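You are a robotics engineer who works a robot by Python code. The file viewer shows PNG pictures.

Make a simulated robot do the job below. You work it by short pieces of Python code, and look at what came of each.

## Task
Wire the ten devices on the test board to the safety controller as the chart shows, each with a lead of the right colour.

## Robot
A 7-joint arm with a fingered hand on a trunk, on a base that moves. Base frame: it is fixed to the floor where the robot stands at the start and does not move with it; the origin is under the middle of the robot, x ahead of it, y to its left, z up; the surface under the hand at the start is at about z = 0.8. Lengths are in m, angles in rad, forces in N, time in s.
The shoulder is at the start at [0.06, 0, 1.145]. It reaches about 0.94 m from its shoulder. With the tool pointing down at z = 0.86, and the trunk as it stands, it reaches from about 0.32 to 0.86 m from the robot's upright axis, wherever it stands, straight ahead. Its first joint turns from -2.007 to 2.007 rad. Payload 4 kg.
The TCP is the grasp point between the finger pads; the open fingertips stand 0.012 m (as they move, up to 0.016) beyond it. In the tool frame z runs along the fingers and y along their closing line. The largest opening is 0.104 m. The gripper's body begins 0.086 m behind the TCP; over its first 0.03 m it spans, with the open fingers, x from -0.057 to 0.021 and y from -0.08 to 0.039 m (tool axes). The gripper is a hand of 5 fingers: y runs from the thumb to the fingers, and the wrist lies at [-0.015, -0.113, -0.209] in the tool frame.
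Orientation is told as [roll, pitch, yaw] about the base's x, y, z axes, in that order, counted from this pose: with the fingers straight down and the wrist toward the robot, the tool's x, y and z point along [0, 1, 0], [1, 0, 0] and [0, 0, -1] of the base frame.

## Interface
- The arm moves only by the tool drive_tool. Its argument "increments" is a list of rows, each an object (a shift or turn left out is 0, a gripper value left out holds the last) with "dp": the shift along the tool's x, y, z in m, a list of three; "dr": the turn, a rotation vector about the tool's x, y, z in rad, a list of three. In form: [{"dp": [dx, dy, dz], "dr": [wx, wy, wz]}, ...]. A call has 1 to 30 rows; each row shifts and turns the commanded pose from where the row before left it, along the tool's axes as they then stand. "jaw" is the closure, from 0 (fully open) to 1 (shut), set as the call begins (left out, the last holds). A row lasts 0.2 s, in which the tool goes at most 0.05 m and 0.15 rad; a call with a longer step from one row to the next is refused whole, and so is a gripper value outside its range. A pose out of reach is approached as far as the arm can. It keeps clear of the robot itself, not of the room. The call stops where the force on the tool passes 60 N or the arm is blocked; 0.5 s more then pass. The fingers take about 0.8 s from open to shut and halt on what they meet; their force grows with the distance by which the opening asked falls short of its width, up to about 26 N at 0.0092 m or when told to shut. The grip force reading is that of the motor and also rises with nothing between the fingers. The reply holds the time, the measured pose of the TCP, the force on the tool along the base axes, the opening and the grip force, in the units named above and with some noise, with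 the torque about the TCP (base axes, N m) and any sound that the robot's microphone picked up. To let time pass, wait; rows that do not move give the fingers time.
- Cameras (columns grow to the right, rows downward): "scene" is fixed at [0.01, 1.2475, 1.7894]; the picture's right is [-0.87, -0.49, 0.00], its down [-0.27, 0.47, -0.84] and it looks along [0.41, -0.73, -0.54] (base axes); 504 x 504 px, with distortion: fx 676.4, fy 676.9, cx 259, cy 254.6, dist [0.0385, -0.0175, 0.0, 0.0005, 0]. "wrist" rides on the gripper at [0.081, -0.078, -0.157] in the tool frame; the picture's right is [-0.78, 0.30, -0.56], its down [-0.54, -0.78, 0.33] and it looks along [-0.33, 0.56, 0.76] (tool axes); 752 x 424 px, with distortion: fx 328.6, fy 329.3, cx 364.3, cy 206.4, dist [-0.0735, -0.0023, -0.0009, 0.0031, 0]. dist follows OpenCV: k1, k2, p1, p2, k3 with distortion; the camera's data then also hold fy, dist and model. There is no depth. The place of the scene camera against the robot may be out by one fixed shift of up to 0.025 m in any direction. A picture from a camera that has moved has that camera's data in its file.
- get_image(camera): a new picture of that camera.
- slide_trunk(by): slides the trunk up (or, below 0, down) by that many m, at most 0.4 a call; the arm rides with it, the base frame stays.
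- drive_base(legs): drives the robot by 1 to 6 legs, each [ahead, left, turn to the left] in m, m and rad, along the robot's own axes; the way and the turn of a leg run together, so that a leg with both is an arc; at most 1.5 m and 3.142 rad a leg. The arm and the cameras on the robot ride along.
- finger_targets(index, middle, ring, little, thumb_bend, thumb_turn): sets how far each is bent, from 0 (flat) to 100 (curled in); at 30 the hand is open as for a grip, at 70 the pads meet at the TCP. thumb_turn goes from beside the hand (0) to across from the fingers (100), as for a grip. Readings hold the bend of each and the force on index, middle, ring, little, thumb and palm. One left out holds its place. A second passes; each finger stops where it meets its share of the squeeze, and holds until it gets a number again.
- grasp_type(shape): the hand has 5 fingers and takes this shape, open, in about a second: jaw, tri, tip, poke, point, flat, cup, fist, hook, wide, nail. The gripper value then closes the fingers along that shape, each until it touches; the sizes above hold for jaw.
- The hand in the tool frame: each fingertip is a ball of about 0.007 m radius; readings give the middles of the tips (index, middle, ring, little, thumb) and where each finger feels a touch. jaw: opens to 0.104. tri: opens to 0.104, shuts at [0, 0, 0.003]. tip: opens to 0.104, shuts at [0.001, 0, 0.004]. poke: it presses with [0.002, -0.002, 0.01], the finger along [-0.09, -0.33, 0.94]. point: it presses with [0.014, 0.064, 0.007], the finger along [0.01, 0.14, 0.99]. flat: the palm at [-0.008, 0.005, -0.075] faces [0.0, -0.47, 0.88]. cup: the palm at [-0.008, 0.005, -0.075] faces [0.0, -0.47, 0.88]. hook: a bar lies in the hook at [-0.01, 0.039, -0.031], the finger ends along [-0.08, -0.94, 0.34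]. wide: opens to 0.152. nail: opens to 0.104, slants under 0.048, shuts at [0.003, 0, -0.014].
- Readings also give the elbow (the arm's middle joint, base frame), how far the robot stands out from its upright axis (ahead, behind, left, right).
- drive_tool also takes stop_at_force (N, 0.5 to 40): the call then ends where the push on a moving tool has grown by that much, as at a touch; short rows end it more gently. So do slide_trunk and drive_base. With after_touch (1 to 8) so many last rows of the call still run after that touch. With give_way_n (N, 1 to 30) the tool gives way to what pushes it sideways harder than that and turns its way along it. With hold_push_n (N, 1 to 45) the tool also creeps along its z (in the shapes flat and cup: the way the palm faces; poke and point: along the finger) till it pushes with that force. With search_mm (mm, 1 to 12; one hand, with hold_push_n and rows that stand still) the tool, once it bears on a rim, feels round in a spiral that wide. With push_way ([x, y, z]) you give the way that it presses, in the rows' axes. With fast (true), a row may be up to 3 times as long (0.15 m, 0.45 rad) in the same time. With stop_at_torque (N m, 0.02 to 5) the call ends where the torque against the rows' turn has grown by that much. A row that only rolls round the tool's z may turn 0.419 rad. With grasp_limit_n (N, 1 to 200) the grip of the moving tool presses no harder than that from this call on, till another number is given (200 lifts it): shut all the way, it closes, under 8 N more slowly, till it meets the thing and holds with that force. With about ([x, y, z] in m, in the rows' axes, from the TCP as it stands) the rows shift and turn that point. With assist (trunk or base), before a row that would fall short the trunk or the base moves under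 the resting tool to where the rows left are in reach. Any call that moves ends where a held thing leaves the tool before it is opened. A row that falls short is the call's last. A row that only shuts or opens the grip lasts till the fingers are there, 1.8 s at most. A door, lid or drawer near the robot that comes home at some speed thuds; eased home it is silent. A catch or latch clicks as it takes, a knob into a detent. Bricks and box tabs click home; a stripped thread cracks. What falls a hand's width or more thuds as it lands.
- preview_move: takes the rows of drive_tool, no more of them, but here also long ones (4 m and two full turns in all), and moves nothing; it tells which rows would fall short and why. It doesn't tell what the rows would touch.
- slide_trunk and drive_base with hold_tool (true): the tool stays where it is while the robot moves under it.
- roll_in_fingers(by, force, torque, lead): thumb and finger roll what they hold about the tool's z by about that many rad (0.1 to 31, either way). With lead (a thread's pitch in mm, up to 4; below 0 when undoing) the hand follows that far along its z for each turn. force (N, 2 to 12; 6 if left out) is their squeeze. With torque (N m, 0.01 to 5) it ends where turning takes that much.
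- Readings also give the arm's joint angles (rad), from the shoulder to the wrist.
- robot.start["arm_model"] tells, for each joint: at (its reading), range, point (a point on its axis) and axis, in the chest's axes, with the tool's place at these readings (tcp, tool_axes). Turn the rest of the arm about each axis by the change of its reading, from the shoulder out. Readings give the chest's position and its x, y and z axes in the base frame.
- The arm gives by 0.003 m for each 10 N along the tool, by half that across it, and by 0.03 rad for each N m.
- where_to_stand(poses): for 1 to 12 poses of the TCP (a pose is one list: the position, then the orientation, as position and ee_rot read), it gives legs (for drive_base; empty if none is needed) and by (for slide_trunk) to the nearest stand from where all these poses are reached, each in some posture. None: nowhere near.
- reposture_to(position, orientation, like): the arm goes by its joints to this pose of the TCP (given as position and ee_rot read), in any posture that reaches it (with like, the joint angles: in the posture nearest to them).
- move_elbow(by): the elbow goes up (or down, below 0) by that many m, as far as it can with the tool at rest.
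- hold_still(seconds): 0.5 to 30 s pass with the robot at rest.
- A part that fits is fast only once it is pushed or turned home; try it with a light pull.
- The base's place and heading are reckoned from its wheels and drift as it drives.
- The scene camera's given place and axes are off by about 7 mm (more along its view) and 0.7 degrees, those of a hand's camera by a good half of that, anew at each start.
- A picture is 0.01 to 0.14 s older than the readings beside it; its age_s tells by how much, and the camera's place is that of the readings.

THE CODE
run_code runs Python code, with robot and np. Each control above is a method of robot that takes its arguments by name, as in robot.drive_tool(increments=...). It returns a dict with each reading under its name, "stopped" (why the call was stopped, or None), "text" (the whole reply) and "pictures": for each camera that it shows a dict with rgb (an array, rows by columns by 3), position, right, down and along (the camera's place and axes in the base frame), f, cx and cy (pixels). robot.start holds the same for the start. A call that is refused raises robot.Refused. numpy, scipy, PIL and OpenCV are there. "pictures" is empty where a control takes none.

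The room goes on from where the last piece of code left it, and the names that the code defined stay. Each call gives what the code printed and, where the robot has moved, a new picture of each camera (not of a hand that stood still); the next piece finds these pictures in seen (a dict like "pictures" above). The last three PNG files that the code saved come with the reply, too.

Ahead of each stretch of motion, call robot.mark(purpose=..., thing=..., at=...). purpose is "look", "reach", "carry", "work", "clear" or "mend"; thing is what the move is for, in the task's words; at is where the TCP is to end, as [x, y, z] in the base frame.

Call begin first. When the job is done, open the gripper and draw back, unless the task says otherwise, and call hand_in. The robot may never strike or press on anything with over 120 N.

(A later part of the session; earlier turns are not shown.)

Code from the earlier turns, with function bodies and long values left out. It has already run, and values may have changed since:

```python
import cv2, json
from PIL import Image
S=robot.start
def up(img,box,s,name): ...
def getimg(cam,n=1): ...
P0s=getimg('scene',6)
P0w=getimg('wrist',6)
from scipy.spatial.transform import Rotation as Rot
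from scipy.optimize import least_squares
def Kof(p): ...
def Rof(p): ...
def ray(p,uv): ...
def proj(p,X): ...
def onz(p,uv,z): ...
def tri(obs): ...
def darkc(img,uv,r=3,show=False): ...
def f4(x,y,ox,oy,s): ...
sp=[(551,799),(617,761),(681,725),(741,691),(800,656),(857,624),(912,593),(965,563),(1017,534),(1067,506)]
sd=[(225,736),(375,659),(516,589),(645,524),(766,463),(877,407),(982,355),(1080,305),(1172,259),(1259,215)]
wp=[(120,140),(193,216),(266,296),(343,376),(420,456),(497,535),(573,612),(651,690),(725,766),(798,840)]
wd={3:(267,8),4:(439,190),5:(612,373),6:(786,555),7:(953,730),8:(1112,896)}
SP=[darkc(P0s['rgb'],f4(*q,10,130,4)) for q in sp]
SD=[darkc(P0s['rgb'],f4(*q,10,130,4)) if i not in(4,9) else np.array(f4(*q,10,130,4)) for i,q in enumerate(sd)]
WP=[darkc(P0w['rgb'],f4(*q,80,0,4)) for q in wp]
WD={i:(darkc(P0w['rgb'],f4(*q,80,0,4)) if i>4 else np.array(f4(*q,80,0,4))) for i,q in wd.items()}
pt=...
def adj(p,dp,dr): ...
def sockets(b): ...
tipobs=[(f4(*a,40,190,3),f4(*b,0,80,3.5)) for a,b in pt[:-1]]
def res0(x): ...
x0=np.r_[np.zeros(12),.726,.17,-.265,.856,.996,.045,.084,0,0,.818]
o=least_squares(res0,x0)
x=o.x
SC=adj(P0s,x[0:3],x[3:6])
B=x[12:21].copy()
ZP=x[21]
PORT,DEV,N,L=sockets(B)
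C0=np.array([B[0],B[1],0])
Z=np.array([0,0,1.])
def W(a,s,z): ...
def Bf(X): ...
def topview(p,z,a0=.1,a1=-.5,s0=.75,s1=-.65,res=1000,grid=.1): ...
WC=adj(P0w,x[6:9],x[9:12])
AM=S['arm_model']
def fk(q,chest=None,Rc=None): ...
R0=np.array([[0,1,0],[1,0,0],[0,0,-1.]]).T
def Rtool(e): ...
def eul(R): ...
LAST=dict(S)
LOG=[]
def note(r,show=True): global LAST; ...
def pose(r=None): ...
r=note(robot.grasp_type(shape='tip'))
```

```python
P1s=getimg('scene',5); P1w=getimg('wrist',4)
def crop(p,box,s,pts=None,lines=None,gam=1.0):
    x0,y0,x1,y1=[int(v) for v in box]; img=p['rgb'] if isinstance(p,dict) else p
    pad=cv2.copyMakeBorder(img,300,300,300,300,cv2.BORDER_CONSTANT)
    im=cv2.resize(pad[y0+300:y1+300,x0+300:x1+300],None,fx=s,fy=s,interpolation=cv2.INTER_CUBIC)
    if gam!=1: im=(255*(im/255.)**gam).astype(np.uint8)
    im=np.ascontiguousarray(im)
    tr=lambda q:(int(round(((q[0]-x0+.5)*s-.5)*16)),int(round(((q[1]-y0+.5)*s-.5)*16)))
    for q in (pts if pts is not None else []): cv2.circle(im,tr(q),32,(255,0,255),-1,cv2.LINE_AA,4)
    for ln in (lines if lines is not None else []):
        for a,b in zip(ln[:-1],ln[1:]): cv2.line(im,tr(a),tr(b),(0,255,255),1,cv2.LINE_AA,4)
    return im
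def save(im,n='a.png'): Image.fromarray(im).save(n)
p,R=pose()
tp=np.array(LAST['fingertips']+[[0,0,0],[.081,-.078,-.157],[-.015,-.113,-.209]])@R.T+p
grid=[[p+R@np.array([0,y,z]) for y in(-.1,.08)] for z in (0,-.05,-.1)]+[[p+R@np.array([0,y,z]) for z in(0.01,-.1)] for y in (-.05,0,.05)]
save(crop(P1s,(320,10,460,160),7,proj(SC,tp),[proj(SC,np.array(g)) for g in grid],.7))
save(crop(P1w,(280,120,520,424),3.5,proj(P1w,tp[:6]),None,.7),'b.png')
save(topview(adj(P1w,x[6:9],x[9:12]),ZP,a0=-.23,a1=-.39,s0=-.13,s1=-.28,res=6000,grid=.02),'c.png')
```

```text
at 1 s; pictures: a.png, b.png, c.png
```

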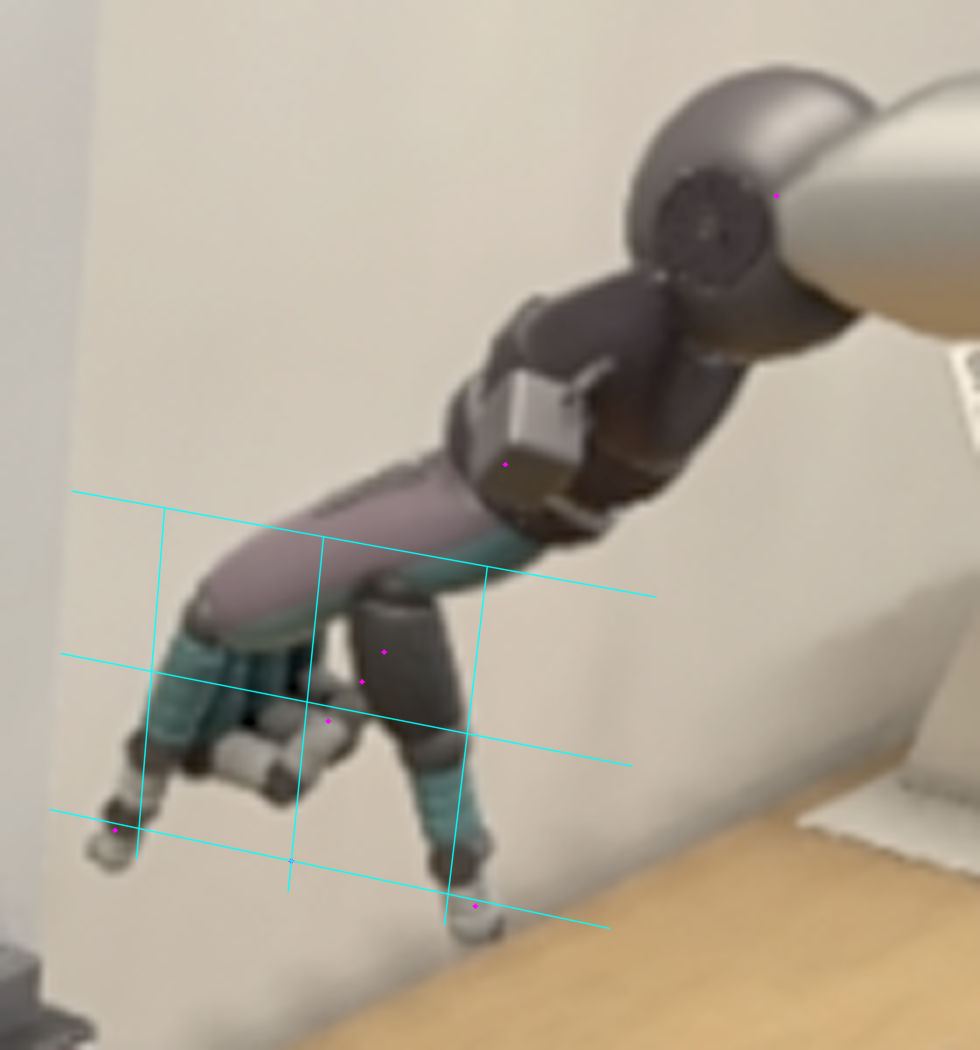

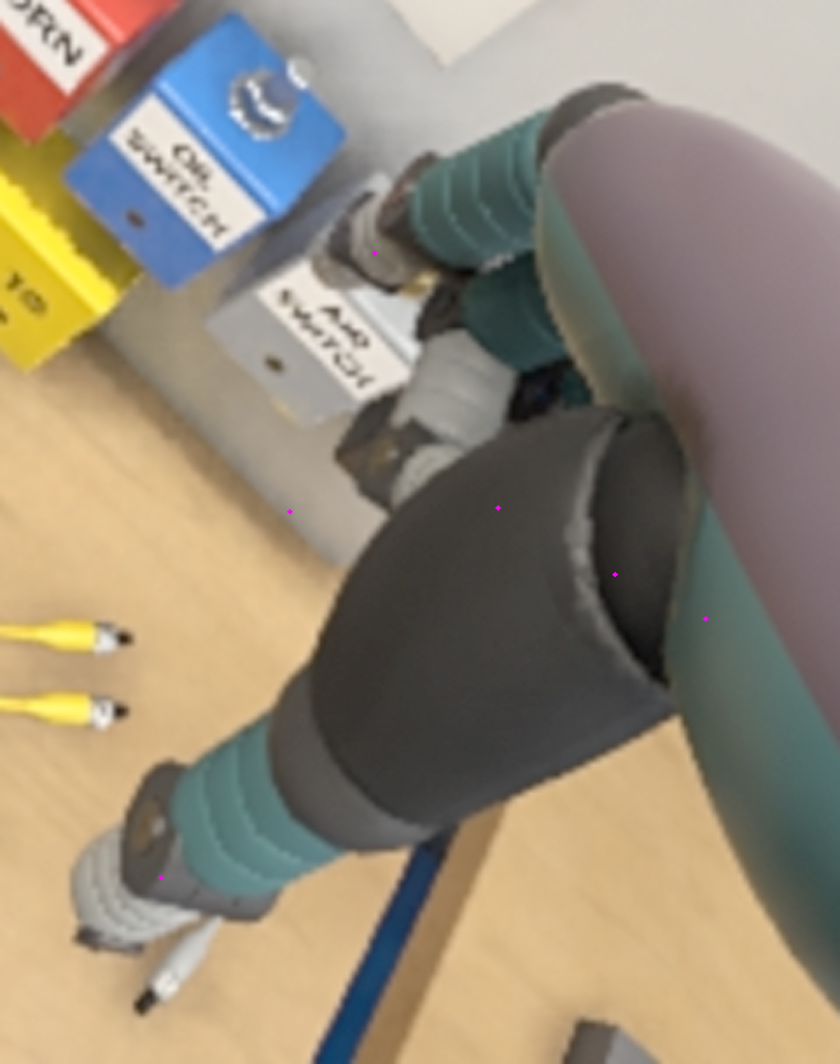

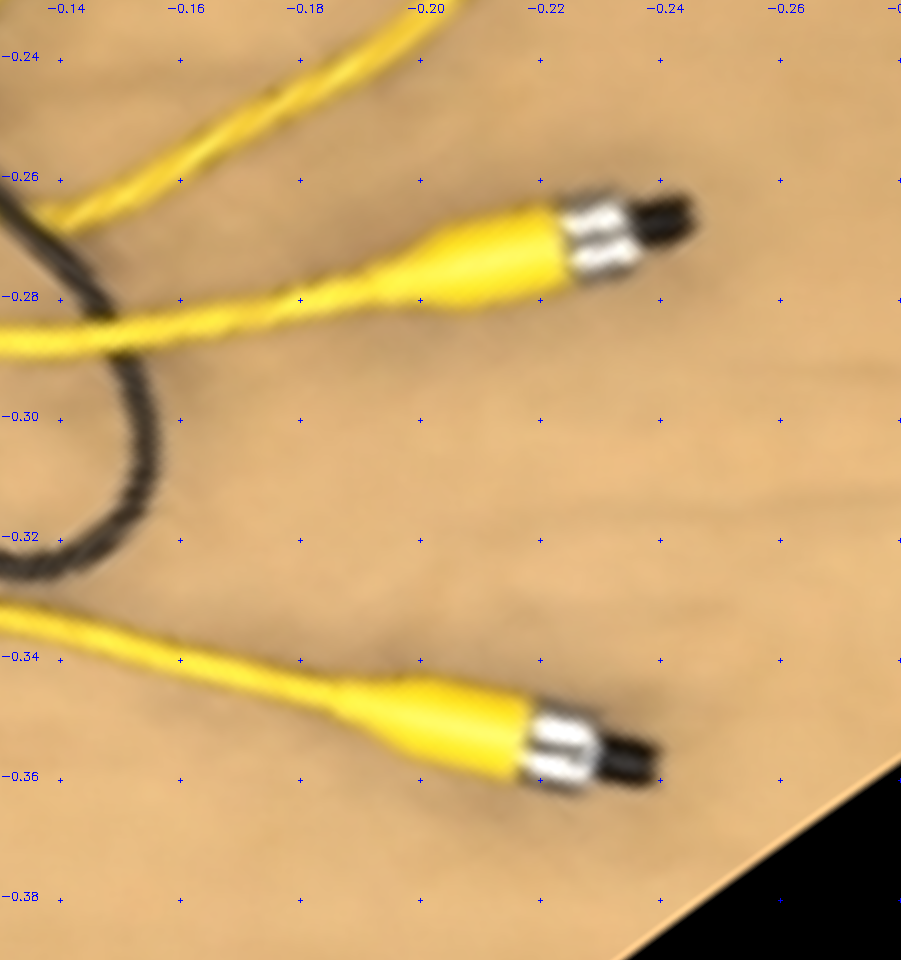

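```python
def gripR(u,case,th):
    u=np.asarray(u,float); u=u/np.linalg.norm(u); c,s=np.cos(th),np.sin(th)
    up_=Z-u*(u@Z); up_/=np.linalg.norm(up_)
    zt=s*u-c*up_; xt=(c*u+s*up_)*(1 if case=='A' else -1)
    return np.array([xt,np.cross(zt,xt),zt]).T
def udir(psi): return N*np.cos(psi)+L*np.sin(psi)
RNG=np.array(AM['range'])
def ik(p,R,chest,Rc,q0,w=.02,it=60,qref=None):
    q=np.array(q0,float); qref=np.array([0,.6,0,1.3,0,.5,0]) if qref is None else qref
    for k in range(it):
        T,Rt,pts,axs=fk(q,chest,Rc)
        e=np.r_[p-T,.3*Rot.from_matrix(R@Rt.T).as_rotvec()]
        J=np.r_[np.cross(axs,T-pts).T,.3*axs.T]
        Jp=J.T@np.linalg.inv(J@J.T+1e-4*np.eye(6))
        g=(qref-q)*np.array([.3,0,1,0,.3,.2,.1])*w*(k<it-10)
        dq=Jp@e+(np.eye(7)-Jp@J)@g
        dq*=min(1,.3/(np.abs(dq).max()+1e-9)); q=np.clip(q+dq,RNG[:,0]+.03,RNG[:,1]-.03)
    T,Rt,pts,axs=fk(q,chest,Rc)
    return q,np.linalg.norm(p-T)+.3*np.linalg.norm(Rot.from_matrix(R@Rt.T).as_rotvec()),pts
d2r=np.pi/180
PL={'G1a':(.003,.42,88,'A'),'G1b':(-.055,.435,93,'A'),'G2a':(-.2,.428,133,'A'),'G2b':(-.24,.397,138,'A'),'B1a':(-.31,.293,185,'A'),'B1b':(-.308,.255,185,'A'),
'Y1a':(-.19,.208,57,'A'),'Y1b':(-.21,.23,55,'A'),'B2a':(-.065,.048,48,'A'),'B2b':(-.09,.087,48,'A'),'B3a':(-.195,.098,105,'A'),'B3b':(-.226,.085,103,'A'),
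'Y2a':(-.266,-.246,-79,'B'),'Y2b':(-.358,-.24,-103,'B'),'Y3a':(-.183,-.378,-115,'B'),'Y3b':(-.215,-.352,-108,'B'),'Y4a':(-.057,-.385,-55,'B'),'Y4b':(-.088,-.405,-55,'B'),'G3a':(-.187,-.457,170,'A'),'G3b':(-.195,-.493,168,'A')}
tg={}
for k,(a,s,psi,cs) in PL.items():
    u=udir(psi*d2r); tg[k]=(W(a,s,.812)-u*.033,gripR(u,cs,36*d2r))
for i,cs in [(0,'B'),(0,'A'),(3,'B'),(4,'A'),(9,'A')]: tg['p%d%s'%(i+1,cs)]=(PORT[i]-N*.023,gripR(N,cs,36*d2r))
for i,cs in [(0,'B'),(0,'A'),(1,'A'),(2,'A'),(5,'B'),(9,'A')]: tg['d%d%s'%(i,cs)]=(DEV[i]-N*.023,gripR(N,cs,36*d2r))
def evalstand(ab,sb,h,zc):
    ch=W(ab,sb,zc); Rc=Rot.from_euler('z',B[2]+h).as_matrix(); out=[]
    for k,(p,R) in tg.items():
        yaw=(eul(R)[2]-B[2]-h+np.pi)%(2*np.pi)-np.pi
        q,e,pts=ik(p,R,ch,Rc,[0,.6,0,1.3,0,.5,-yaw*.8])
        out.append('%s %.2f%s'%(k,np.linalg.norm(pts[5]-pts[1]),'!' if e>.003 else ''))
    print(ab,sb,h,zc,' | '.join(out))
evalstand(-.66,-.348,-B[2],1.146)
evalstand(-.62,-.17,0,1.146)
evalstand(-.62,-.17,0,1.08)
evalstand(-.66,0,0,1.146)
for uv in [(481,305),(490,332),(503,336),(490,265),(503,250)]:
    o_,d_=ray(SC,uv); t=-(o_[:2]@d_[:2])/(d_[:2]@d_[:2]); print(uv,o_+t*d_)
for uv in [(487,465),(412,472),(450,450)]: print(onz(SC,uv,.25),Bf(onz(SC,uv,.25)))
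for uv in [(425,450),(455,470)]: print(Bf(onz(SC,uv,.0)),Bf(onz(SC,uv,.25)))
save(crop(P1s,(340,230,504,504),4,gam=.6))
```

```text
-0.66 -0.348 0.2533700809894005 1.146 G1a 0.70! | G1b 0.70! | G2a 0.70! | G2b 0.70 | B1a 0.70! | B1b 0.70! | Y1a 0.54 | Y1b 0.56 | B2a 0.51 | B2b 0.52 | B3a 0.45 | B3b 0.42 | Y2a 0.33 | Y2b 0.35 | Y3a 0.43 | Y3b 0.39 | Y4a 0.40 | Y4b 0.37 | G3a 0.64 | G3b 0.65 | p1B 0.65 | p1A 0.70! | p4B 0.56 | p5A 0.66 | p10A 0.53 | d0B 0.70! | d0A 0.70! | d1A 0.70! | d2A 0.70! | d5B 0.50 | d9A 0.45
-0.62 -0.17 0 1.146 G1a 0.64 | G1b 0.61 | G2a 0.59 | G2b 0.55 | B1a 0.59 | B1b 0.57 | Y1a 0.39 | Y1b 0.40 | B2a 0.39 | B2b 0.39 | B3a 0.35 | B3b 0.32 | Y2a 0.23 | Y2b 0.22 | Y3a 0.37 | Y3b 0.32 | Y4a 0.40 | Y4b 0.38 | G3a 0.69! | G3b 0.70! | p1B 0.52 | p1A 0.65 | p4B 0.46 | p5A 0.53 | p10A 0.43 | d0B 0.61 | d0A 0.70! | d1A 0.70! | d2A 0.64 | d5B 0.43 | d9A 0.42
-0.62 -0.17 0 1.08 G1a 0.63 | G1b 0.60 | G2a 0.57 | G2b 0.53 | B1a 0.57 | B1b 0.55 | Y1a 0.37 | Y1b 0.38 | B2a 0.36 | B2b 0.36 | B3a 0.33 | B3b 0.29 | Y2a 0.19 | Y2b 0.18 | Y3a 0.35 | Y3b 0.30 | Y4a 0.38 | Y4b 0.36 | G3a 0.68 | G3b 0.70! | p1B 0.50 | p1A 0.64 | p4B 0.45 | p5A 0.51 | p10A 0.42 | d0B 0.62 | d0A 0.70! | d1A 0.70! | d2A 0.64 | d5B 0.44 | d9A 0.42
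-0.66 0 0 1.146 G1a 0.58 | G1b 0.54 | G2a 0.52 | G2b 0.49 | B1a 0.54 | B1b 0.53 | Y1a 0.31 | Y1b 0.31 | B2a 0.38 | B2b 0.36 | B3a 0.39 | B3b 0.36 | Y2a 0.28 | Y2b 0.24 | Y3a 0.45 | Y3b 0.40 | Y4a 0.52 | Y4b 0.51 | G3a 0.70! | G3b 0.70! | p1B 0.49 | p1A 0.56 | p4B 0.49 | p5A 0.48 | p10A 0.47 | d0B 0.54 | d0A 0.67 | d1A 0.61 | d2A 0.55 | d5B 0.49 | d9A 0.52
(481, 305) [0.1611 0.0194 0.9133]
(490, 332) [0.1317 0.0127 0.8476]
(503, 336) [0.1049 0.0078 0.8443]
(490, 265) [0.1617 0.0196 1.0144]
(503, 250) [0.1447 0.0155 1.0536]
[ 0.0758 -0.1901  0.25  ] [-0.5387 -0.5129  0.25  ]
[ 0.2496 -0.0608  0.25  ] [-0.4029 -0.3441  0.25  ]
[ 0.1804 -0.1907  0.25  ] [-0.4373 -0.4873  0.25  ]
[-0.2918 -0.651   0.    ] [-0.3863 -0.4367  0.25  ]
[-0.4056 -0.6481  0.    ] [-0.484  -0.4342  0.25  ]
at 1 s; pictures: a.png
```

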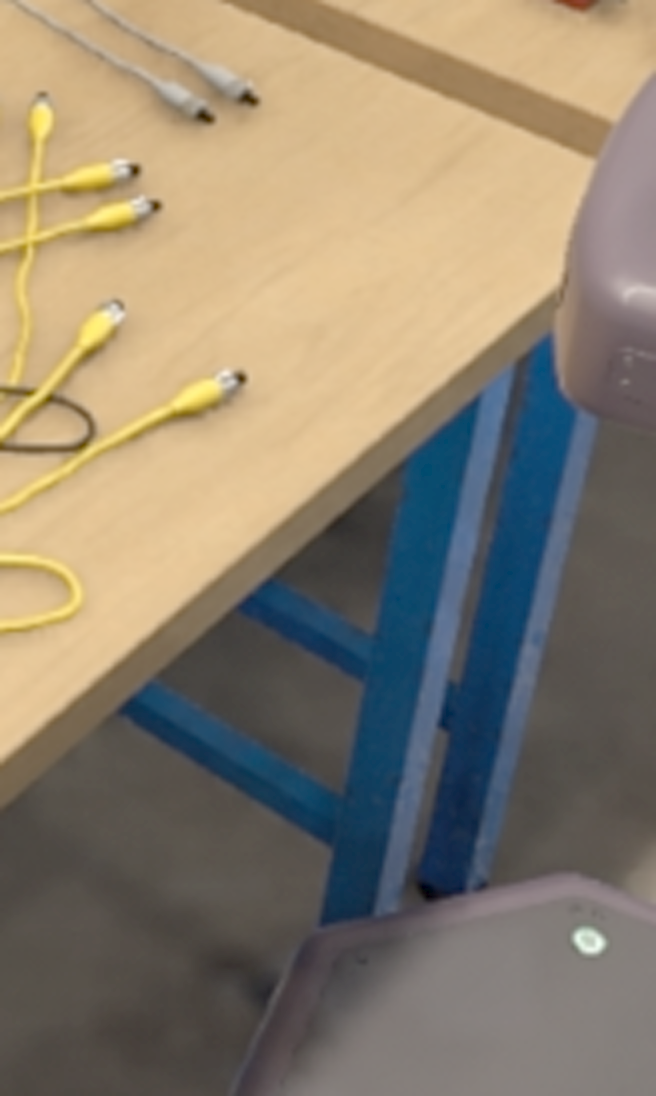

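```python
from scipy.interpolate import CubicSpline, PchipInterpolator
from scipy.spatial.transform import RotationSpline
def mkpath(wps,vmax=.04,wmax=.125,start=None,blend=.35,ease=True):
    """wps: list of (p,R); smooth path from the present pose; returns list of poses, one per row"""
    p0,R0_=start if start is not None else pose()
    Ps=[np.array(p0)]+[np.array(w[0],float) for w in wps]; Rs=[R0_]+[w[1] for w in wps]
    sp=[w[2] if len(w)>2 else 1. for w in wps]
    dense=[];T=[];t=0.
    for i in range(len(wps)):
        rv=Rot.from_matrix(Rs[i].T@Rs[i+1]).as_rotvec()
        d=max(np.linalg.norm(Ps[i+1]-Ps[i])/vmax,np.linalg.norm(rv)/wmax,1e-3)/sp[i]
        m=max(2,int(d*20))
        for k in range(m):
            f=k/m; dense.append(np.r_[Ps[i]+f*(Ps[i+1]-Ps[i]),Rot.from_matrix(Rs[i]@Rot.from_rotvec(rv*f).as_matrix()).as_quat()]); T.append(t+d*f)
        t+=d
    dense.append(np.r_[Ps[-1],Rot.from_matrix(Rs[-1]).as_quat()]); T.append(t)
    D=np.array(dense)
    for i in range(1,len(D)):
        if D[i,3:]@D[i-1,3:]<0: D[i,3:]*=-1
    w=2.0 if ease else 0.   # moving average over w rows rounds corners and eases both ends
    n=max(1,int(np.ceil(t+w-1e-6))); out=[]
    for k in range(1,n+1):
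        c=k/n*(t+w)-w/2; ts=np.linspace(c-w/2,c+w/2,21)
        v=np.array([np.interp(ts,T,D[:,j]).mean() for j in range(7)])
        out.append((v[:3],Rot.from_quat(v[3:]).as_matrix()))
    return [(np.array(p0),R0_)]+out
def rows_of(path):
    return [{'dp':[float(v) for v in Ra.T@(pb-pa)],'dr':[float(v) for v in Rot.from_matrix(Ra.T@Rb).as_rotvec()]} for (pa,Ra),(pb,Rb) in zip(path[:-1],path[1:])]
def handS(gap=.024):
    g=gap/2+.007; Sx=[]
    def seg(a,b,r0,r1,n):
        for f in np.linspace(0,1,n): Sx.append(list(np.array(a)*(1-f)+np.array(b)*f)+[r0*(1-f)+r1*f])
    seg((0,-g,.004),(0,-g-.012,-.04),.007,.010,4); seg((0,-g-.012,-.05),(0,-.025,-.095),.012,.018,3)
    seg((0,g,.004),(.003,g+.02,-.035),.007,.01,4); seg((.003,g+.02,-.035),(.008,.042,-.075),.01,.012,3)
    for xx,dz in((-.01,0),(-.027,-.006),(-.043,-.016)):
        seg((xx,.005,-.027+dz),(xx,.035,-.032+dz),.009,.009,3); seg((xx,.035,-.032+dz),(xx,.035,-.075),.009,.011,3)
    for xx in(.003,-.018,-.04): seg((xx,.025,-.085),(xx*.7-.005,-.055,-.125),.018,.024,5)
    Sx+= [[-.015,-.06,-.14,.045],[-.015,-.085,-.175,.04],[-.015,-.113,-.209,.052],[.085,-.085,-.166,.03],[.05,-.08,-.16,.025]]
    return np.array(Sx)
ZT=.80; PLUGGED=[]
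def boxes():
    bx={'board':([.058,-.465,.7],[.1,.465,1.6]),'ctrl':([0,-.245,.8],[.06,.245,.915]),'dev':([0,-.425,.958],[.06,.425,1.055]),'knobs':([.005,-.42,1.05],[.06,.42,1.10]),'table':([-.44,-.6,.7],[.3,.6,ZT]),'table2':([-.45,-1.8,.7],[.4,-.62,.81])}
    for nm in PLUGGED:
        c=Bf(sock(nm)); bx[nm]=([-.06,c[1]-.008,c[2]-.008],[0,c[1]+.008,c[2]+.008])
    return bx
def sock(nm): return PORT[int(nm[1:])-1] if nm[0]=='p' else DEV[int(nm[1:])]
def clear(path,gap=.024,arm=True,show=True):
    H=handS(gap); best={}; q=np.array(LAST['joint angles']); ch=np.array(LAST['chest position']); Rc=np.array(LAST['chest axes']).T; worst=0
    for k,(p,R) in enumerate(path):
        X=H[:,:3]@R.T+p; rr=H[:,3]
        if arm:
            q,e,pts=ik(p,R,ch,Rc,q,it=14,w=.05); worst=max(worst,e)
            X=np.r_[X,[pts[5]+(pts[3]-pts[5])*f for f in(.15,.3,.5,.75,1)]]; rr=np.r_[rr,[.04]*4,.06]
        Xb=(X-C0)@np.array([N,L,Z]).T
        for nm,(lo,hi) in boxes().items():
            d=np.linalg.norm(np.maximum(np.maximum(lo-Xb,Xb-hi),0),axis=1)-rr; i=d.argmin()
            if nm not in best or d[i]<best[nm][0]: best[nm]=(round(float(d[i]),3),k,int(i))
    best={k:v for k,v in best.items() if v[0]<.03}
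    if show: print('rows',len(path)-1,'near(d,row,sphere/%d):'%len(H),best,'ik',round(worst,4),'q',q.round(2))
    return best
def prev(path):
    r=robot.preview_move(increments=rows_of(path)); print('preview:',r['text'][:600]); return r
def go(path,show=True,**kw):
    rows=rows_of(path)
    while rows:
        r=robot.drive_tool(increments=rows[:30],**kw); rows=rows[30:]
        note(r,show and (not rows or r['stopped'] is not None))
        if r['stopped']: break
    p,R=pose()
    if show: print('   off by',(Bf(p)-Bf(path[-1][0]))*1000,'mm',Rot.from_matrix(R@path[-1][1].T).as_rotvec(),'q',r['joint angles'])
    return r
TH=36*d2r
u=udir(48*d2r); Rg=gripR(u,'A',TH); pg=W(-.065,.048,.807)-u*.033
hov=pg+Z*.07-u*.03
path=mkpath([(hov,Rg)])
clear(path,.05); r=prev(path); print(r.keys())
```

```text
rows 13 near(d,row,sphere/52): {} ik 0.0 q [-1.16  1.23 -0.87  1.72 -0.36  0.01  2.49]
preview: every row is in reach
fingertips at the last pose, as now bent (base frame): [[0.655, 0.152, 0.876], [0.592, 0.185, 0.908], [0.575, 0.178, 0.905], [0.564, 0.172, 0.903], [0.59, 0.249, 0.877]]
dict_keys(['stopped', 'text', 'every row is in reach', 'fingertips at the last pose, as now bent (base frame)', 'pictures'])
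at 1 s; pictures: scene, wrist
```

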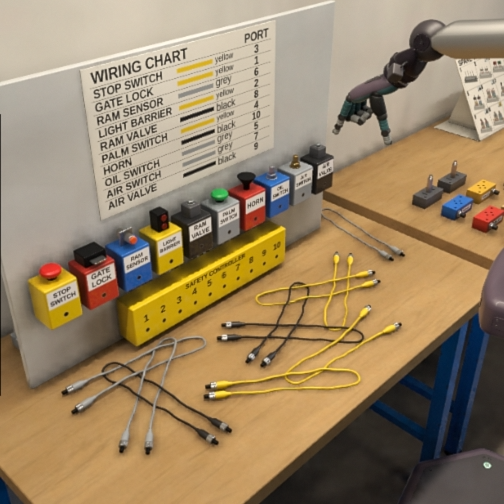

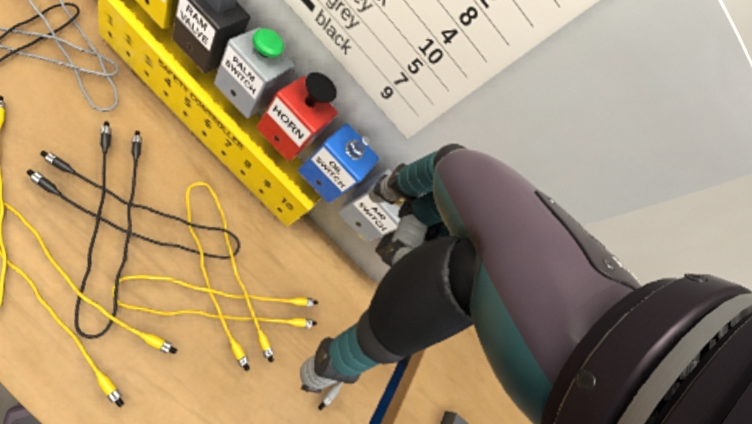

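```python
RA=gripR(N,'A',TH)
for nm in ['p9','p10','p5','d9']:
    print(nm); prev([pose(),(hov,Rg),(sock(nm)-N*.07+Z*.02,RA),(sock(nm)-N*.023,RA)])
PICS=[]
def snap(n=2,tag=''):
    p=getimg('wrist',n); p['tcp'],p['Rt']=pose(); p['tag']=tag; p['tips']=np.array(LAST['fingertips']); p['base']=list(LAST['robot x, y, heading']); p['id']=len(PICS); PICS.append(p); return p
P0w['tcp'],P0w['Rt']=pose(S); P0w['tag']='start'; P0w['base']=list(S['robot x, y, heading']); P0w['id']=0; PICS.append(P0w)
robot.mark(purpose='reach',thing='plug of a black lead',at=[float(v) for v in pg])
go(path[:8],jaw=.75); a=snap(2,'mid')
go([pose()]+path[8:]); b=snap(3,'hover')
print(LAST['fingertips'],LAST['bend'])
save(a['rgb'],'a.png')
```

```text
p9
preview: every row is in reach
fingertips at the last pose, as now bent (base frame): [[0.649, -0.035, 0.842], [0.632, 0.034, 0.873], [0.616, 0.042, 0.87], [0.604, 0.046, 0.869], [0.678, 0.079, 0.843]]
p10
preview: every row is in reach
fingertips at the last pose, as now bent (base frame): [[0.638, -0.079, 0.842], [0.621, -0.011, 0.873], [0.605, -0.002, 0.87], [0.593, 0.002, 0.869], [0.667, 0.034, 0.843]]
p5
preview: every row is in reach
fingertips at the last pose, as now bent (base frame): [[0.695, 0.142, 0.842], [0.678, 0.211, 0.873], [0.662, 0.219, 0.871], [0.65, 0.223, 0.869], [0.724, 0.256, 0.843]]
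d9
preview: every row is in reach
fingertips at the last pose, as now bent (base frame): [[0.594, -0.253, 0.982], [0.577, -0.185, 1.013], [0.561, -0.177, 1.01], [0.549, -0.172, 1.009], [0.623, -0.14, 0.983]]
t 3.2 stop None B [-0.147  -0.1151  1.0313] F [0.4, -0.1, -0.2] M [0.0, 0.02, 0.02] gap 0.028 grip 0.1 ff [0.0, 0.0, 0.0, 0.0, 0.0, 0.0]
   > joints allow a turn about the tool's z of: [2.967, 0.0]
   off by [-3.1908 -0.3407 -0.2051] mm [0.0013 0.0047 0.001 ] q [-0.82, 0.414, -0.658, 2.063, -1.381, 0.068, 2.297]
t 5.8 stop None B [-0.1038  0.0002  0.8774] F [0.1, 0.1, -0.1] M [0.01, -0.01, 0.01] gap 0.028 grip 0.0 ff [0.0, 0.1, 0.1, 0.0, 0.0, 0.0]
   > joints allow a turn about the tool's z of: [2.793, -0.698]
   off by [ 3.3475 -0.9812  0.4   ] mm [-0.0021 -0.0058 -0.0026] q [-1.157, 1.23, -0.885, 1.721, -0.572, 0.002, 2.705]
[[0.0013, 0.0199, 0.0045], [-0.0086, -0.0034, -0.0469], [-0.0248, -0.0069, -0.0548], [-0.0359, -0.0073, -0.0618], [-0.0006, -0.0208, 0.0031]] [60.0, 93.0, 95.0, 96.0, 59.0, 100.0]
at 6 s; pictures: scene, wrist, a.png
```

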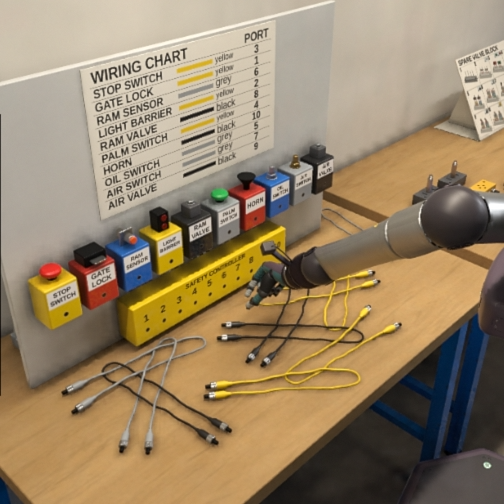

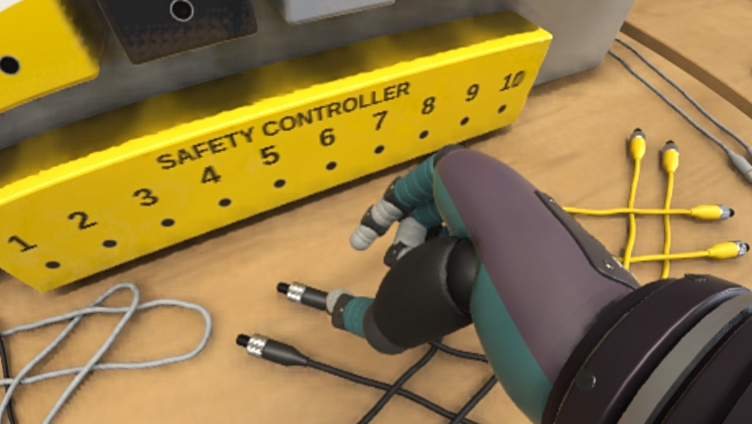

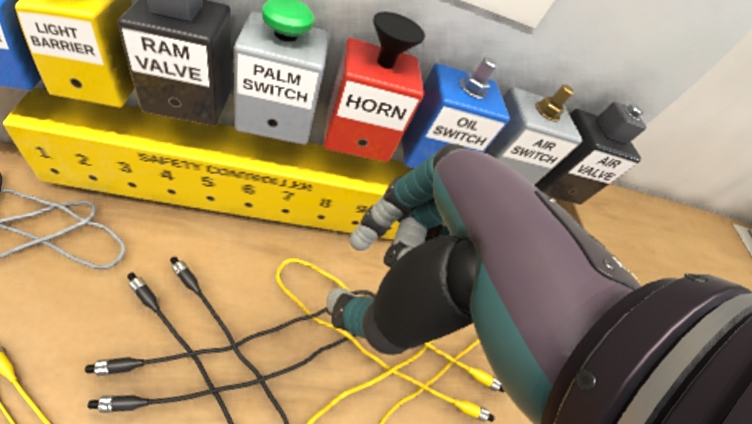

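```python
# commanded pose is tracked from here on
CMD=[path[-1][0]+(path[7][0]-pose(LOG[-2])[0]),path[-1][1]@(pose(LOG[-2])[1].T@path[7][1])]
print('cmd-meas',(CMD[0]-pose()[0])*1000,Rot.from_matrix(CMD[1]@pose()[1].T).as_rotvec())
for p in PICS:
    print(p['Rt'].T@(p['position']-p['tcp']),(p['Rt'].T@Rof(p)).T.ravel())
HE=np.zeros(6)   # hand-eye correction: shift in camera axes, turn in camera axes
def cal(p,he=None):
    he=HE if he is None else he; R=Rof(p); return adj(p,R@he[:3],R@he[3:6])
def findsock(p,X,rad=.004,srch=7,nrm=None):
    """dark-disc fit near the predicted place; returns uv, contrast, rms"""
    img=p['rgb'].astype(float); g=img[...,0]*.5+img[...,1]*.5
    c=proj(p,X)[0]; A=np.array([proj(p,X+L*rad)[0]-c,proj(p,X+Z*rad)[0]-c]).T; Ai=np.linalg.inv(A)
    h=int(np.abs(A).sum(1).max()*1.2+4); H_,W_=g.shape
    if not(h+1<c[0]<W_-h-2 and h+1<c[1]<H_-h-2): return None
    yy,xx=np.mgrid[-h:h+1,-h:h+1]
    def disc(du,dv,sc=1,bl=.75):
        q=np.stack([xx-du,yy-dv],-1)@Ai.T; r=np.linalg.norm(q,axis=-1)+1e-9
        gr=np.linalg.norm((q/r[...,None])@Ai,axis=-1)+1e-9
        return .5-.5*np.tanh((r-sc)/gr/bl/1.13)
    T=disc(0,0); pad=np.pad(g,60,mode='edge').astype(np.float32); u0,v0=int(round(c[0])),int(round(c[1]))
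    m=cv2.matchTemplate(pad[v0+60-h-srch:v0+61+h+srch,u0+60-h-srch:u0+61+h+srch],(-T).astype(np.float32),cv2.TM_CCOEFF_NORMED)
    j,i=np.unravel_index(m.argmax(),m.shape); u0+=i-srch; v0+=j-srch
    w=pad[v0+60-h:v0+61+h,u0+60-h:u0+61+h]; msk=disc(0,0,1.,.75)>-1
    wt=disc(0,0,1.9,1.5)
    f=lambda z:((z[3]+z[5]*xx+z[6]*yy)*(1-disc(z[0],z[1],z[2]))+z[4]*disc(z[0],z[1],z[2])-w).ravel()*wt.ravel()
    o=least_squares(f,[0,0,1,np.median(w),w.min(),0,0]); z=o.x
    return np.array([u0+z[0],v0+z[1]]),z[3]-z[4],np.sqrt(np.mean(o.fun**2)),z[2],m.max()
NAMES=['p%d'%(i+1) for i in range(10)]+['d%d'%i for i in range(10)]
HE=np.r_[Rof(P0w).T@x[6:9],Rof(P0w).T@x[9:12]]
for p in PICS:
    pc=cal(p); p['obs']={}; s=''
    for nm in NAMES:
        if nm in('d4','d9'): continue
        f=findsock(pc,sock(nm),srch=9)
        if f is None: continue
        ok=f[4]>.8 and .7<f[3]<1.3
        s+='%s%s d=%s c%.0f r%.1f s%.2f m%.2f | '%(nm,'' if ok else '(x)',(f[0]-proj(pc,sock(nm))[0]).round(1),f[1],f[2],f[3],f[4])
        if ok: p['obs'][nm]=f[0]
    print(p['tag'],s)
save(crop(b,(100,0,420,290),4,gam=.8),'a.png'); save(crop(b,(220,200,420,380),5,gam=.8),'b.png')
```

```text
cmd-meas [ 0.1797  1.3189 -0.1949] [-0.0007  0.0025  0.0002]
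[ 0.0807 -0.0779 -0.1563] [-0.7761  0.2972 -0.5562 -0.5346 -0.7778  0.3304 -0.3344  0.5537  0.7626]
[ 0.0809 -0.0777 -0.1573] [-0.7766  0.2945 -0.557  -0.5334 -0.7777  0.3325 -0.3353  0.5553  0.7611]
[ 0.0801 -0.0786 -0.1573] [-0.776   0.2954 -0.5573 -0.5351 -0.7761  0.3337 -0.334   0.5572  0.7603]
start p1(x) d=[0. 0.] c98 r1.8 s1.06 m0.59 | p2(x) d=[-0.  -0.2] c123 r1.9 s1.01 m0.61 | p3(x) d=[-0.1 -0.2] c101 r2.3 s1.16 m0.71 | p4(x) d=[ 0.1 -0. ] c107 r2.1 s1.04 m0.73 | p5(x) d=[0.1 0. ] c97 r1.6 s1.10 m0.68 | p6(x) d=[0. 0.] c112 r2.2 s1.13 m0.64 | p7(x) d=[ 0. -0.] c119 r2.2 s1.07 m0.72 | p8(x) d=[ 4.8 -7.4] c65 r4.8 s1.65 m0.67 | p9(x) d=[ 0. -0.] c111 r1.8 s1.04 m0.70 | p10(x) d=[-0.1 -0. ] c101 r1.5 s1.30 m0.76 | d5 d=[-0.2 -0.3] c99 r1.5 s1.09 m0.90 | d6(x) d=[-0. -0.] c65 r1.4 s0.99 m0.79 | d7(x) d=[ 0.1 -0.1] c32 r1.1 s0.87 m0.73 | d8 d=[0.1 0.1] c82 r1.4 s1.08 m0.96 | 
mid p1 d=[-0.2 -2.8] c138 r2.6 s1.15 m0.94 | p2 d=[-0.3 -2.9] c140 r3.0 s1.13 m0.94 | p3 d=[-0.3 -2.8] c147 r2.5 s1.12 m0.95 | p4 d=[-0.2 -2.8] c142 r2.9 s1.10 m0.96 | p5 d=[-0.3 -2.7] c143 r3.4 s1.12 m0.98 | p6 d=[-0.3 -2.7] c140 r3.4 s1.11 m0.94 | p7 d=[-0.3 -2.7] c146 r3.0 s1.07 m0.96 | p8 d=[-0.3 -2.5] c134 r2.5 s1.09 m0.95 | p9(x) d=[-0.4 -2.5] c133 r3.8 s1.03 m0.64 | p10(x) d=[-7.7  3.4] c69 r8.0 s1.22 m0.34 | d0(x) d=[7.7 1.3] c-1 r1.4 s-9.99 m0.20 | d3 d=[-0.9 -3.9] c157 r4.1 s1.16 m0.96 | d5 d=[-0.7 -3.6] c121 r3.6 s1.09 m0.97 | d6 d=[-0.4 -3.3] c80 r2.3 s1.00 m0.99 | d7(x) d=[-6.4 -3.9] c35 r6.3 s0.95 m0.46 | d8(x) d=[-6.   0.2] c3 r0.5 s1.14 m0.12 | 
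hover p1 d=[-3.9 -5.9] c127 r2.4 s1.18 m0.94 | p2 d=[-4.1 -6. ] c133 r2.8 s1.17 m0.95 | p3 d=[-4.1 -5.9] c138 r3.0 s1.17 m0.95 | p4 d=[-4.1 -5.9] c141 r3.9 s1.16 m0.96 | p5 d=[-4.1 -5.7] c143 r3.7 s1.16 m0.96 | p6 d=[-3.9 -5.6] c145 r4.1 s1.15 m0.95 | p7 d=[-3.9 -5.5] c143 r4.0 s1.14 m0.97 | p8 d=[-3.7 -5.4] c136 r3.0 s1.14 m0.96 | p9 d=[-3.6 -5.2] c134 r3.0 s1.14 m0.97 | p10 d=[-3.5 -5.1] c124 r3.0 s1.13 m0.96 |
at 6 s; pictures: a.png, b.png
```

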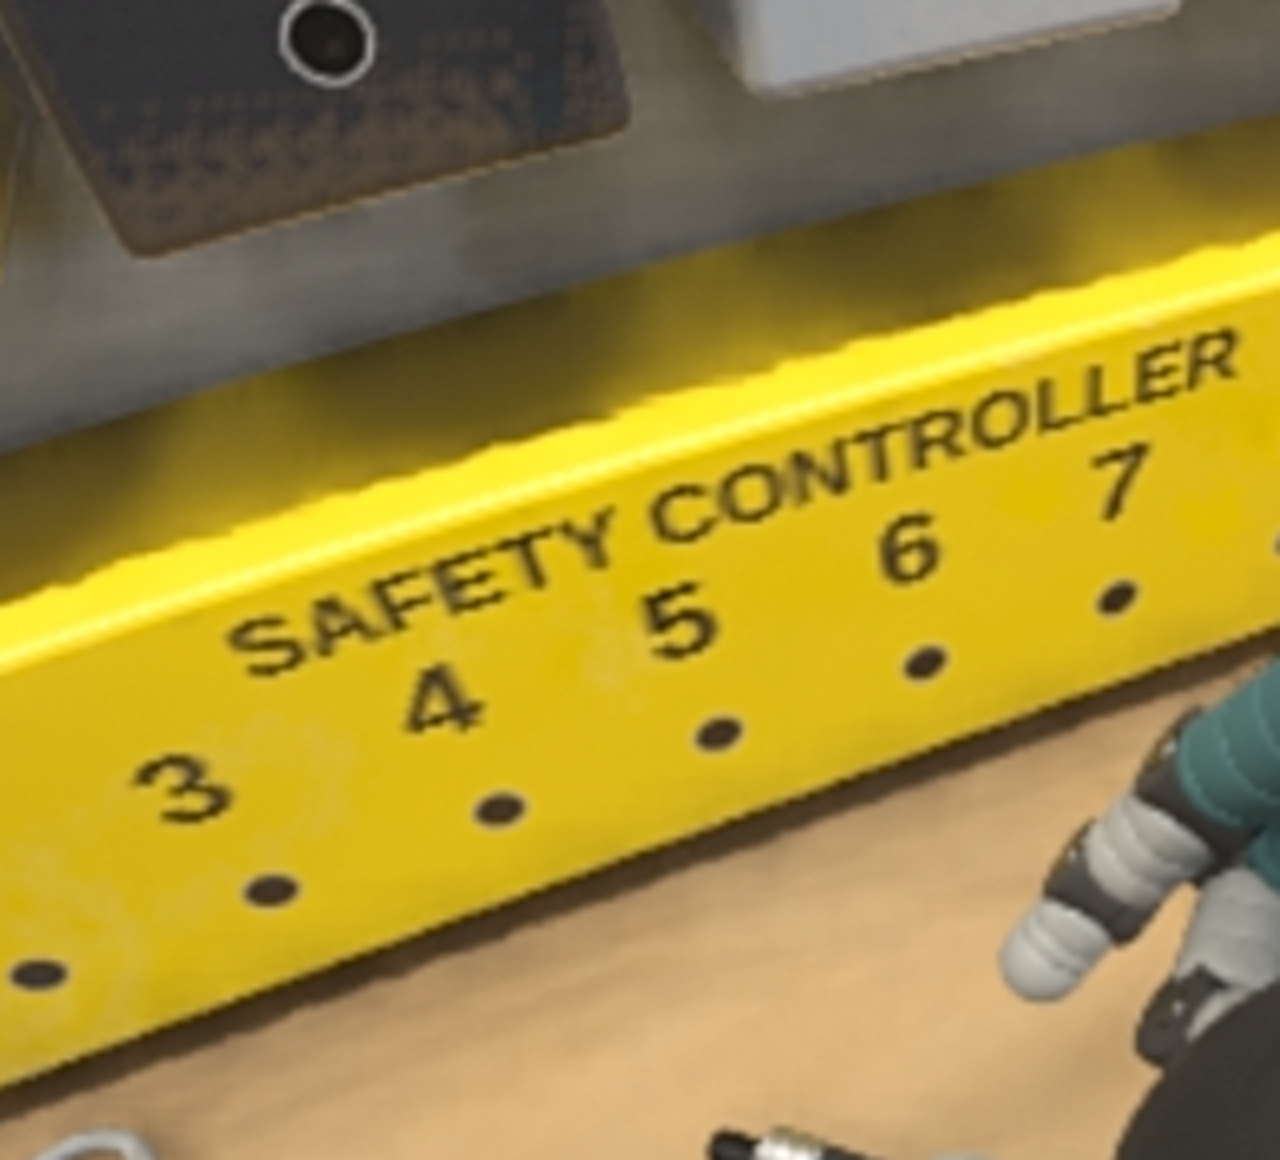

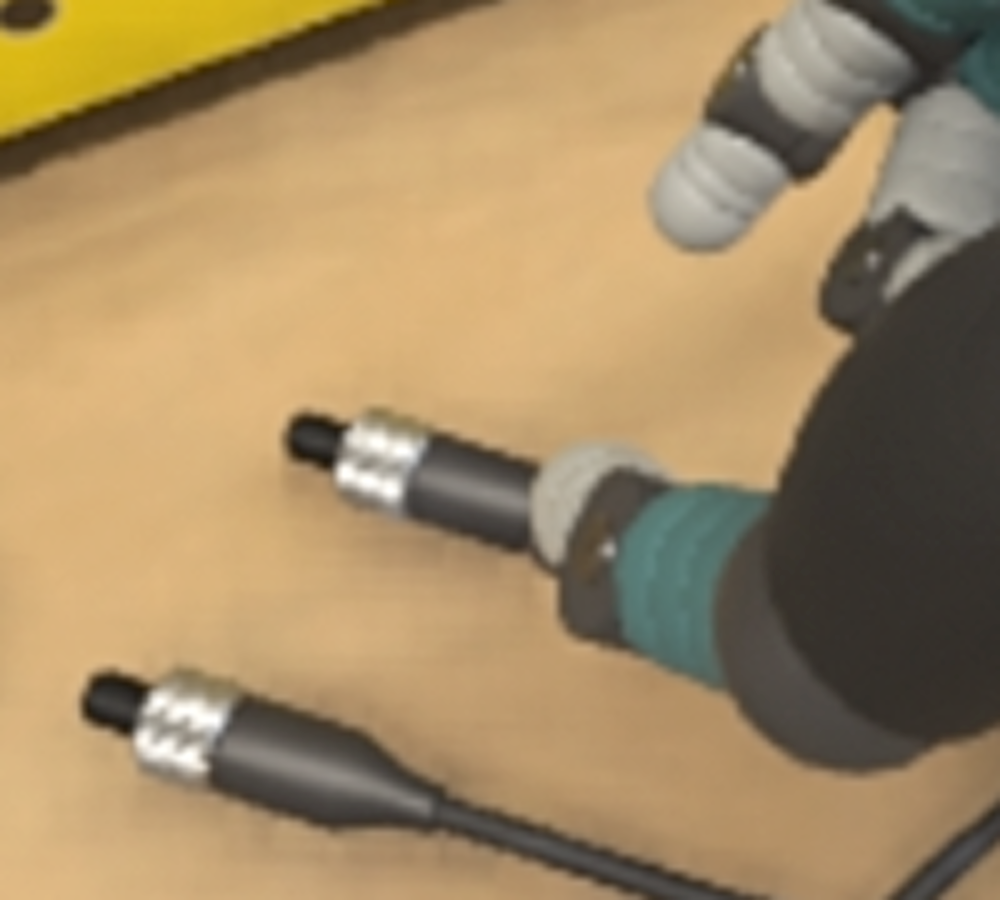

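```python
DIM=np.array([.004,.010,.0072,.012,.0068,.019,.014])  # r_pin,l_pin,r_nut,l_nut,r_body,l_body,l_cone
ang=np.linspace(0,2*np.pi,28,endpoint=False)
def parts(tip,u,D=None):
    D=DIM if D is None else D
    e1=np.cross(u,[.01,.02,1.]); e1/=np.linalg.norm(e1); e2=np.cross(u,e1); circ=np.outer(np.cos(ang),e1)+np.outer(np.sin(ang),e2)
    a=D[1]; b=a+D[3]; c=b+D[5]; d=c+D[6]
    pr=[[(0,D[0]-.0008),(.001,D[0]),(a,D[0])],[(a,D[2]-.0006),(a+.0007,D[2]),(b,D[2])],[(b,D[4]),(c,D[4]),(d,.0028)]]
    return [np.concatenate([tip-u*t+circ*r for t,r in q]) for q in pr]
def outl(p,tip,u,D=None):
    o=[]
    for X in parts(tip,u,D):
        h=cv2.convexHull(proj(p,X).astype(np.float32))[:,0]; o.append(np.r_[h,h[:1]])
    return o
def cover(p,tip,u,box,D=None,ss=8,sig=.75):
    x0,y0,x1,y1=box; lab=np.zeros(((y1-y0)*ss,(x1-x0)*ss),np.uint8); o=outl(p,tip,u,D)
    order=[0,1,2] if (p['position']-(tip-u*.016))@u<0 else [2,1,0]
    for k in order: cv2.fillConvexPoly(lab,np.round((((o[k]-[x0,y0])+.5)*ss-.5)*16).astype(np.int32),k+1,8,4)
    return [cv2.GaussianBlur(cv2.resize((lab==k+1).astype(np.float32),(x1-x0,y1-y0),interpolation=cv2.INTER_AREA),(0,0),sig) for k in range(3)]
HANDPOLY=np.array([(324,294),(336,285),(352,288),(374,295),(383,272),(381,250),(356,254),(347,238),(372,200),(396,176),(448,142),(490,152),(640,280),(752,280),(752,424),(535,424),(492,375),(472,325),(425,348),(390,357),(365,343),(332,330)])
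def handmask(poly=None):
    m=np.zeros((424,752),np.uint8); cv2.fillPoly(m,[(HANDPOLY if poly is None else poly).astype(np.int32)],1); return m>0
def feats(img):
    f=img.astype(np.float32); return np.stack([f[...,0]-f[...,2],.35*f.mean(2)],-1)
def plugres(p,tip,u,box,wt,F,D=None):
    cs=cover(p,tip,u,box,D); bg=1-sum(cs); yy,xx=np.mgrid[:bg.shape[0],:bg.shape[1]]/20.
    A=np.stack(cs+[bg,bg*xx,bg*yy],-1).reshape(-1,6)*wt.reshape(-1,1); Y=F.reshape(-1,2)*wt.reshape(-1,1)
    co=np.linalg.solve(A.T@A+1e-3*np.eye(6),A.T@Y); return (A@co-Y)[wt.ravel()>0].ravel()
def window(p,tip,u,mask,grow):
    o=np.concatenate(outl(p,tip,u)); H_,W_=p['rgb'].shape[:2]
    x0,y0=np.maximum(np.floor(o.min(0)-grow-2),0).astype(int); x1,y1=np.minimum(np.ceil(o.max(0)+grow+2),[W_,H_]).astype(int); box=(x0,y0,x1,y1)
    wt=cv2.dilate((sum(cover(p,tip,u,box))>.5).astype(np.uint8),cv2.getStructuringElement(cv2.MORPH_ELLIPSE,(2*grow+1,2*grow+1))).astype(np.float32)
    if mask is not None: wt*=~mask[y0:y1,x0:x1]
    return box,wt,feats(p['rgb'][y0:y1,x0:x1])
def gn(f,z,h,it=8,prior=None):
    z=np.array(z,float); h=np.array(h,float); lam=1e-3
    def ff(z): 
        r=f(z); r=r/np.sqrt(np.sqrt(1+(r/20)**2)); return r if prior is None else np.r_[r,prior(z)]
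    r=ff(z)
    for k in range(it):
        J=np.stack([(ff(z+np.eye(len(z))[i]*h[i])-ff(z-np.eye(len(z))[i]*h[i]))/2 for i in range(len(z))],1)
        A=J.T@J; d=-np.linalg.solve(A+lam*np.diag(np.diag(A))+1e-9*np.eye(len(z)),J.T@r); ok=False
        for s in(2,1,.4):
            r2=ff(z+s*d*h)
            if r2@r2<r@r: z=z+s*d*h; r=r2; ok=True; break
        if not ok or np.abs(d).max()<.1: break
    return z,np.sqrt(np.mean(r*r))
def fitplug(p,tip,psi,mask='hand',coarse=.006,z=None):
    """plug lying on the table: returns tip, psi, rms"""
    mask=handmask() if isinstance(mask,str) else mask; z=ZP if z is None else z
    c=np.array(tip)-udir(psi)*.022; c[2]=z
    mk=lambda v:(c+N*v[0]+L*v[1]+udir(v[2])*.022,udir(v[2]))
    v=np.array([0,0,psi]); mmpx=np.linalg.norm(p['position']-c)/p['f']
    if coarse:
        box,wt,F=window(p,*mk(v),mask,int(coarse/mmpx)+4); best=(1e18,v)
        for da in np.arange(-coarse,coarse+1e-6,.003):
            for ds in np.arange(-coarse,coarse+1e-6,.003):
                for dp_ in(-.15,0,.15):
                    r=plugres(p,*mk([da,ds,psi+dp_]),box,wt,F); 
                    if r@r<best[0]: best=(r@r,np.array([da,ds,psi+dp_]))
        v=best[1]
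    for g in(5,3):
        box,wt,F=window(p,*mk(v),mask,g); v,rms=gn(lambda v:plugres(p,*mk(v),box,wt,F),v,[mmpx*.4,mmpx*.4,.015])
    return mk(v)[0],v[2],rms
def showplug(p,tip,u,s=5,h=45,extra=None):
    c=proj(p,tip-u*.025)[0]; return crop(p,(c[0]-h,c[1]-h,int(c[0]-h)+2*h,int(c[1]-h)+2*h),s,extra,outl(p,tip,u),.85)
# first a calibration on sockets only
P0w['obs']={**{'p%d'%(i+1):WP[i] for i in range(10)},**{'d%d'%i:WD[i] for i in WD if i>4}}
def sockB(b,nm):
    P,D,_,_=sockets(b); return P[int(nm[1:])-1] if nm[0]=='p' else D[int(nm[1:])]
PTS={}; SCOBS=[]   # name -> list of (pic id, uv) of nut centres ; scene observations of known points
def BA(ids=None,show=True):
    global HE,B,SC,PORT,DEV,N,L,C0,ZP,XS
    pics=[p for p in PICS if (ids is None or p['id'] in ids) and p.get('obs')]; keys=list(PTS)
    def un(x): return x[:6],x[6:15],x[15:21],x[21],x[22:22+6*len(pics)].reshape(-1,6),x[22+6*len(pics):].reshape(-1,2)
    def res(x):
        he,b,xs,zp,dn,pt_=un(x); P,D,_,_=sockets(b); SK=dict(zip(NAMES,np.r_[P,D])); s=adj(P0s,xs[:3],xs[3:])
        r=[he[:3]/.005,he[3:]/.007,xs[:3]/.02,xs[3:]/.012,(dn[:,:3]/.0003).ravel(),(dn[:,3:]/.001).ravel(),[b[7]/.0005,b[8]/.0005]]
        r+=[(proj(s,P)-SP).ravel()/.3,(proj(s,D)-SD).ravel()/.4]
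        cams={}
        for p,d in zip(pics,dn):
            c=cams[p['id']]=adj(cal(p,he),d[:3],d[3:]); ks=list(p['obs'])
            r.append((proj(c,np.array([SK[k] for k in ks]))-np.array([p['obs'][k] for k in ks])).ravel()/.15)
        for k,q in zip(keys,pt_):
            for i,uv in PTS[k]:
                if i in cams: r.append((proj(cams[i],[q[0],q[1],zp])[0]-uv)/.35)
        return np.concatenate(r)
    p0=[onz(cal(PICS[PTS[k][0][0]]),PTS[k][0][1],ZP)[:2] for k in keys]
    o=least_squares(res,np.r_[HE,B,XS,ZP,np.zeros(6*len(pics)),np.ravel(p0)],loss='soft_l1',f_scale=2,x_scale=.001)
    HE,B,XS,ZP,dn,_=un(o.x); sd=np.sqrt(np.diag(np.linalg.pinv(o.jac.T@o.jac)))
    SC=adj(P0s,XS[:3],XS[3:]); PORT,DEV,N,L=sockets(B); C0=np.array([B[0],B[1],0])
    if show: print('chi2',round(2*o.cost,1),len(o.fun),'\nHE',HE*1000,sd[:6]*1000,'\nB',B,sd[6:15]*1000,'\nXS',XS,'ZP',ZP,sd[21]*1000,'max pose noise',np.abs(dn).max(0)*1000)
XS=x[:6].copy(); BA()
```

```text
chi2 13.3 142 
HE [ 3.0843 -1.7443 -0.2927 -3.8796  2.604   1.5848] [1.5621 1.3713 4.8432 1.9121 2.1618 2.8011] 
B [ 0.7294  0.1678 -0.2583  0.8471  0.9878  0.0456  0.0853  0.0002 -0.0003] [2.5856 1.5463 3.4363 4.2303 4.1485 0.1232 0.2431 0.3047 0.1551] 
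XS [ 0.0053  0.0043 -0.0143 -0.0056  0.0036 -0.0026] ZP 0.7686717220416641 1.9086880288065725e-13 max pose noise [0.0308 0.0849 0.0342 0.4795 0.1698 0.8243]
at 6 s; pictures: none, as the robot has not moved
```

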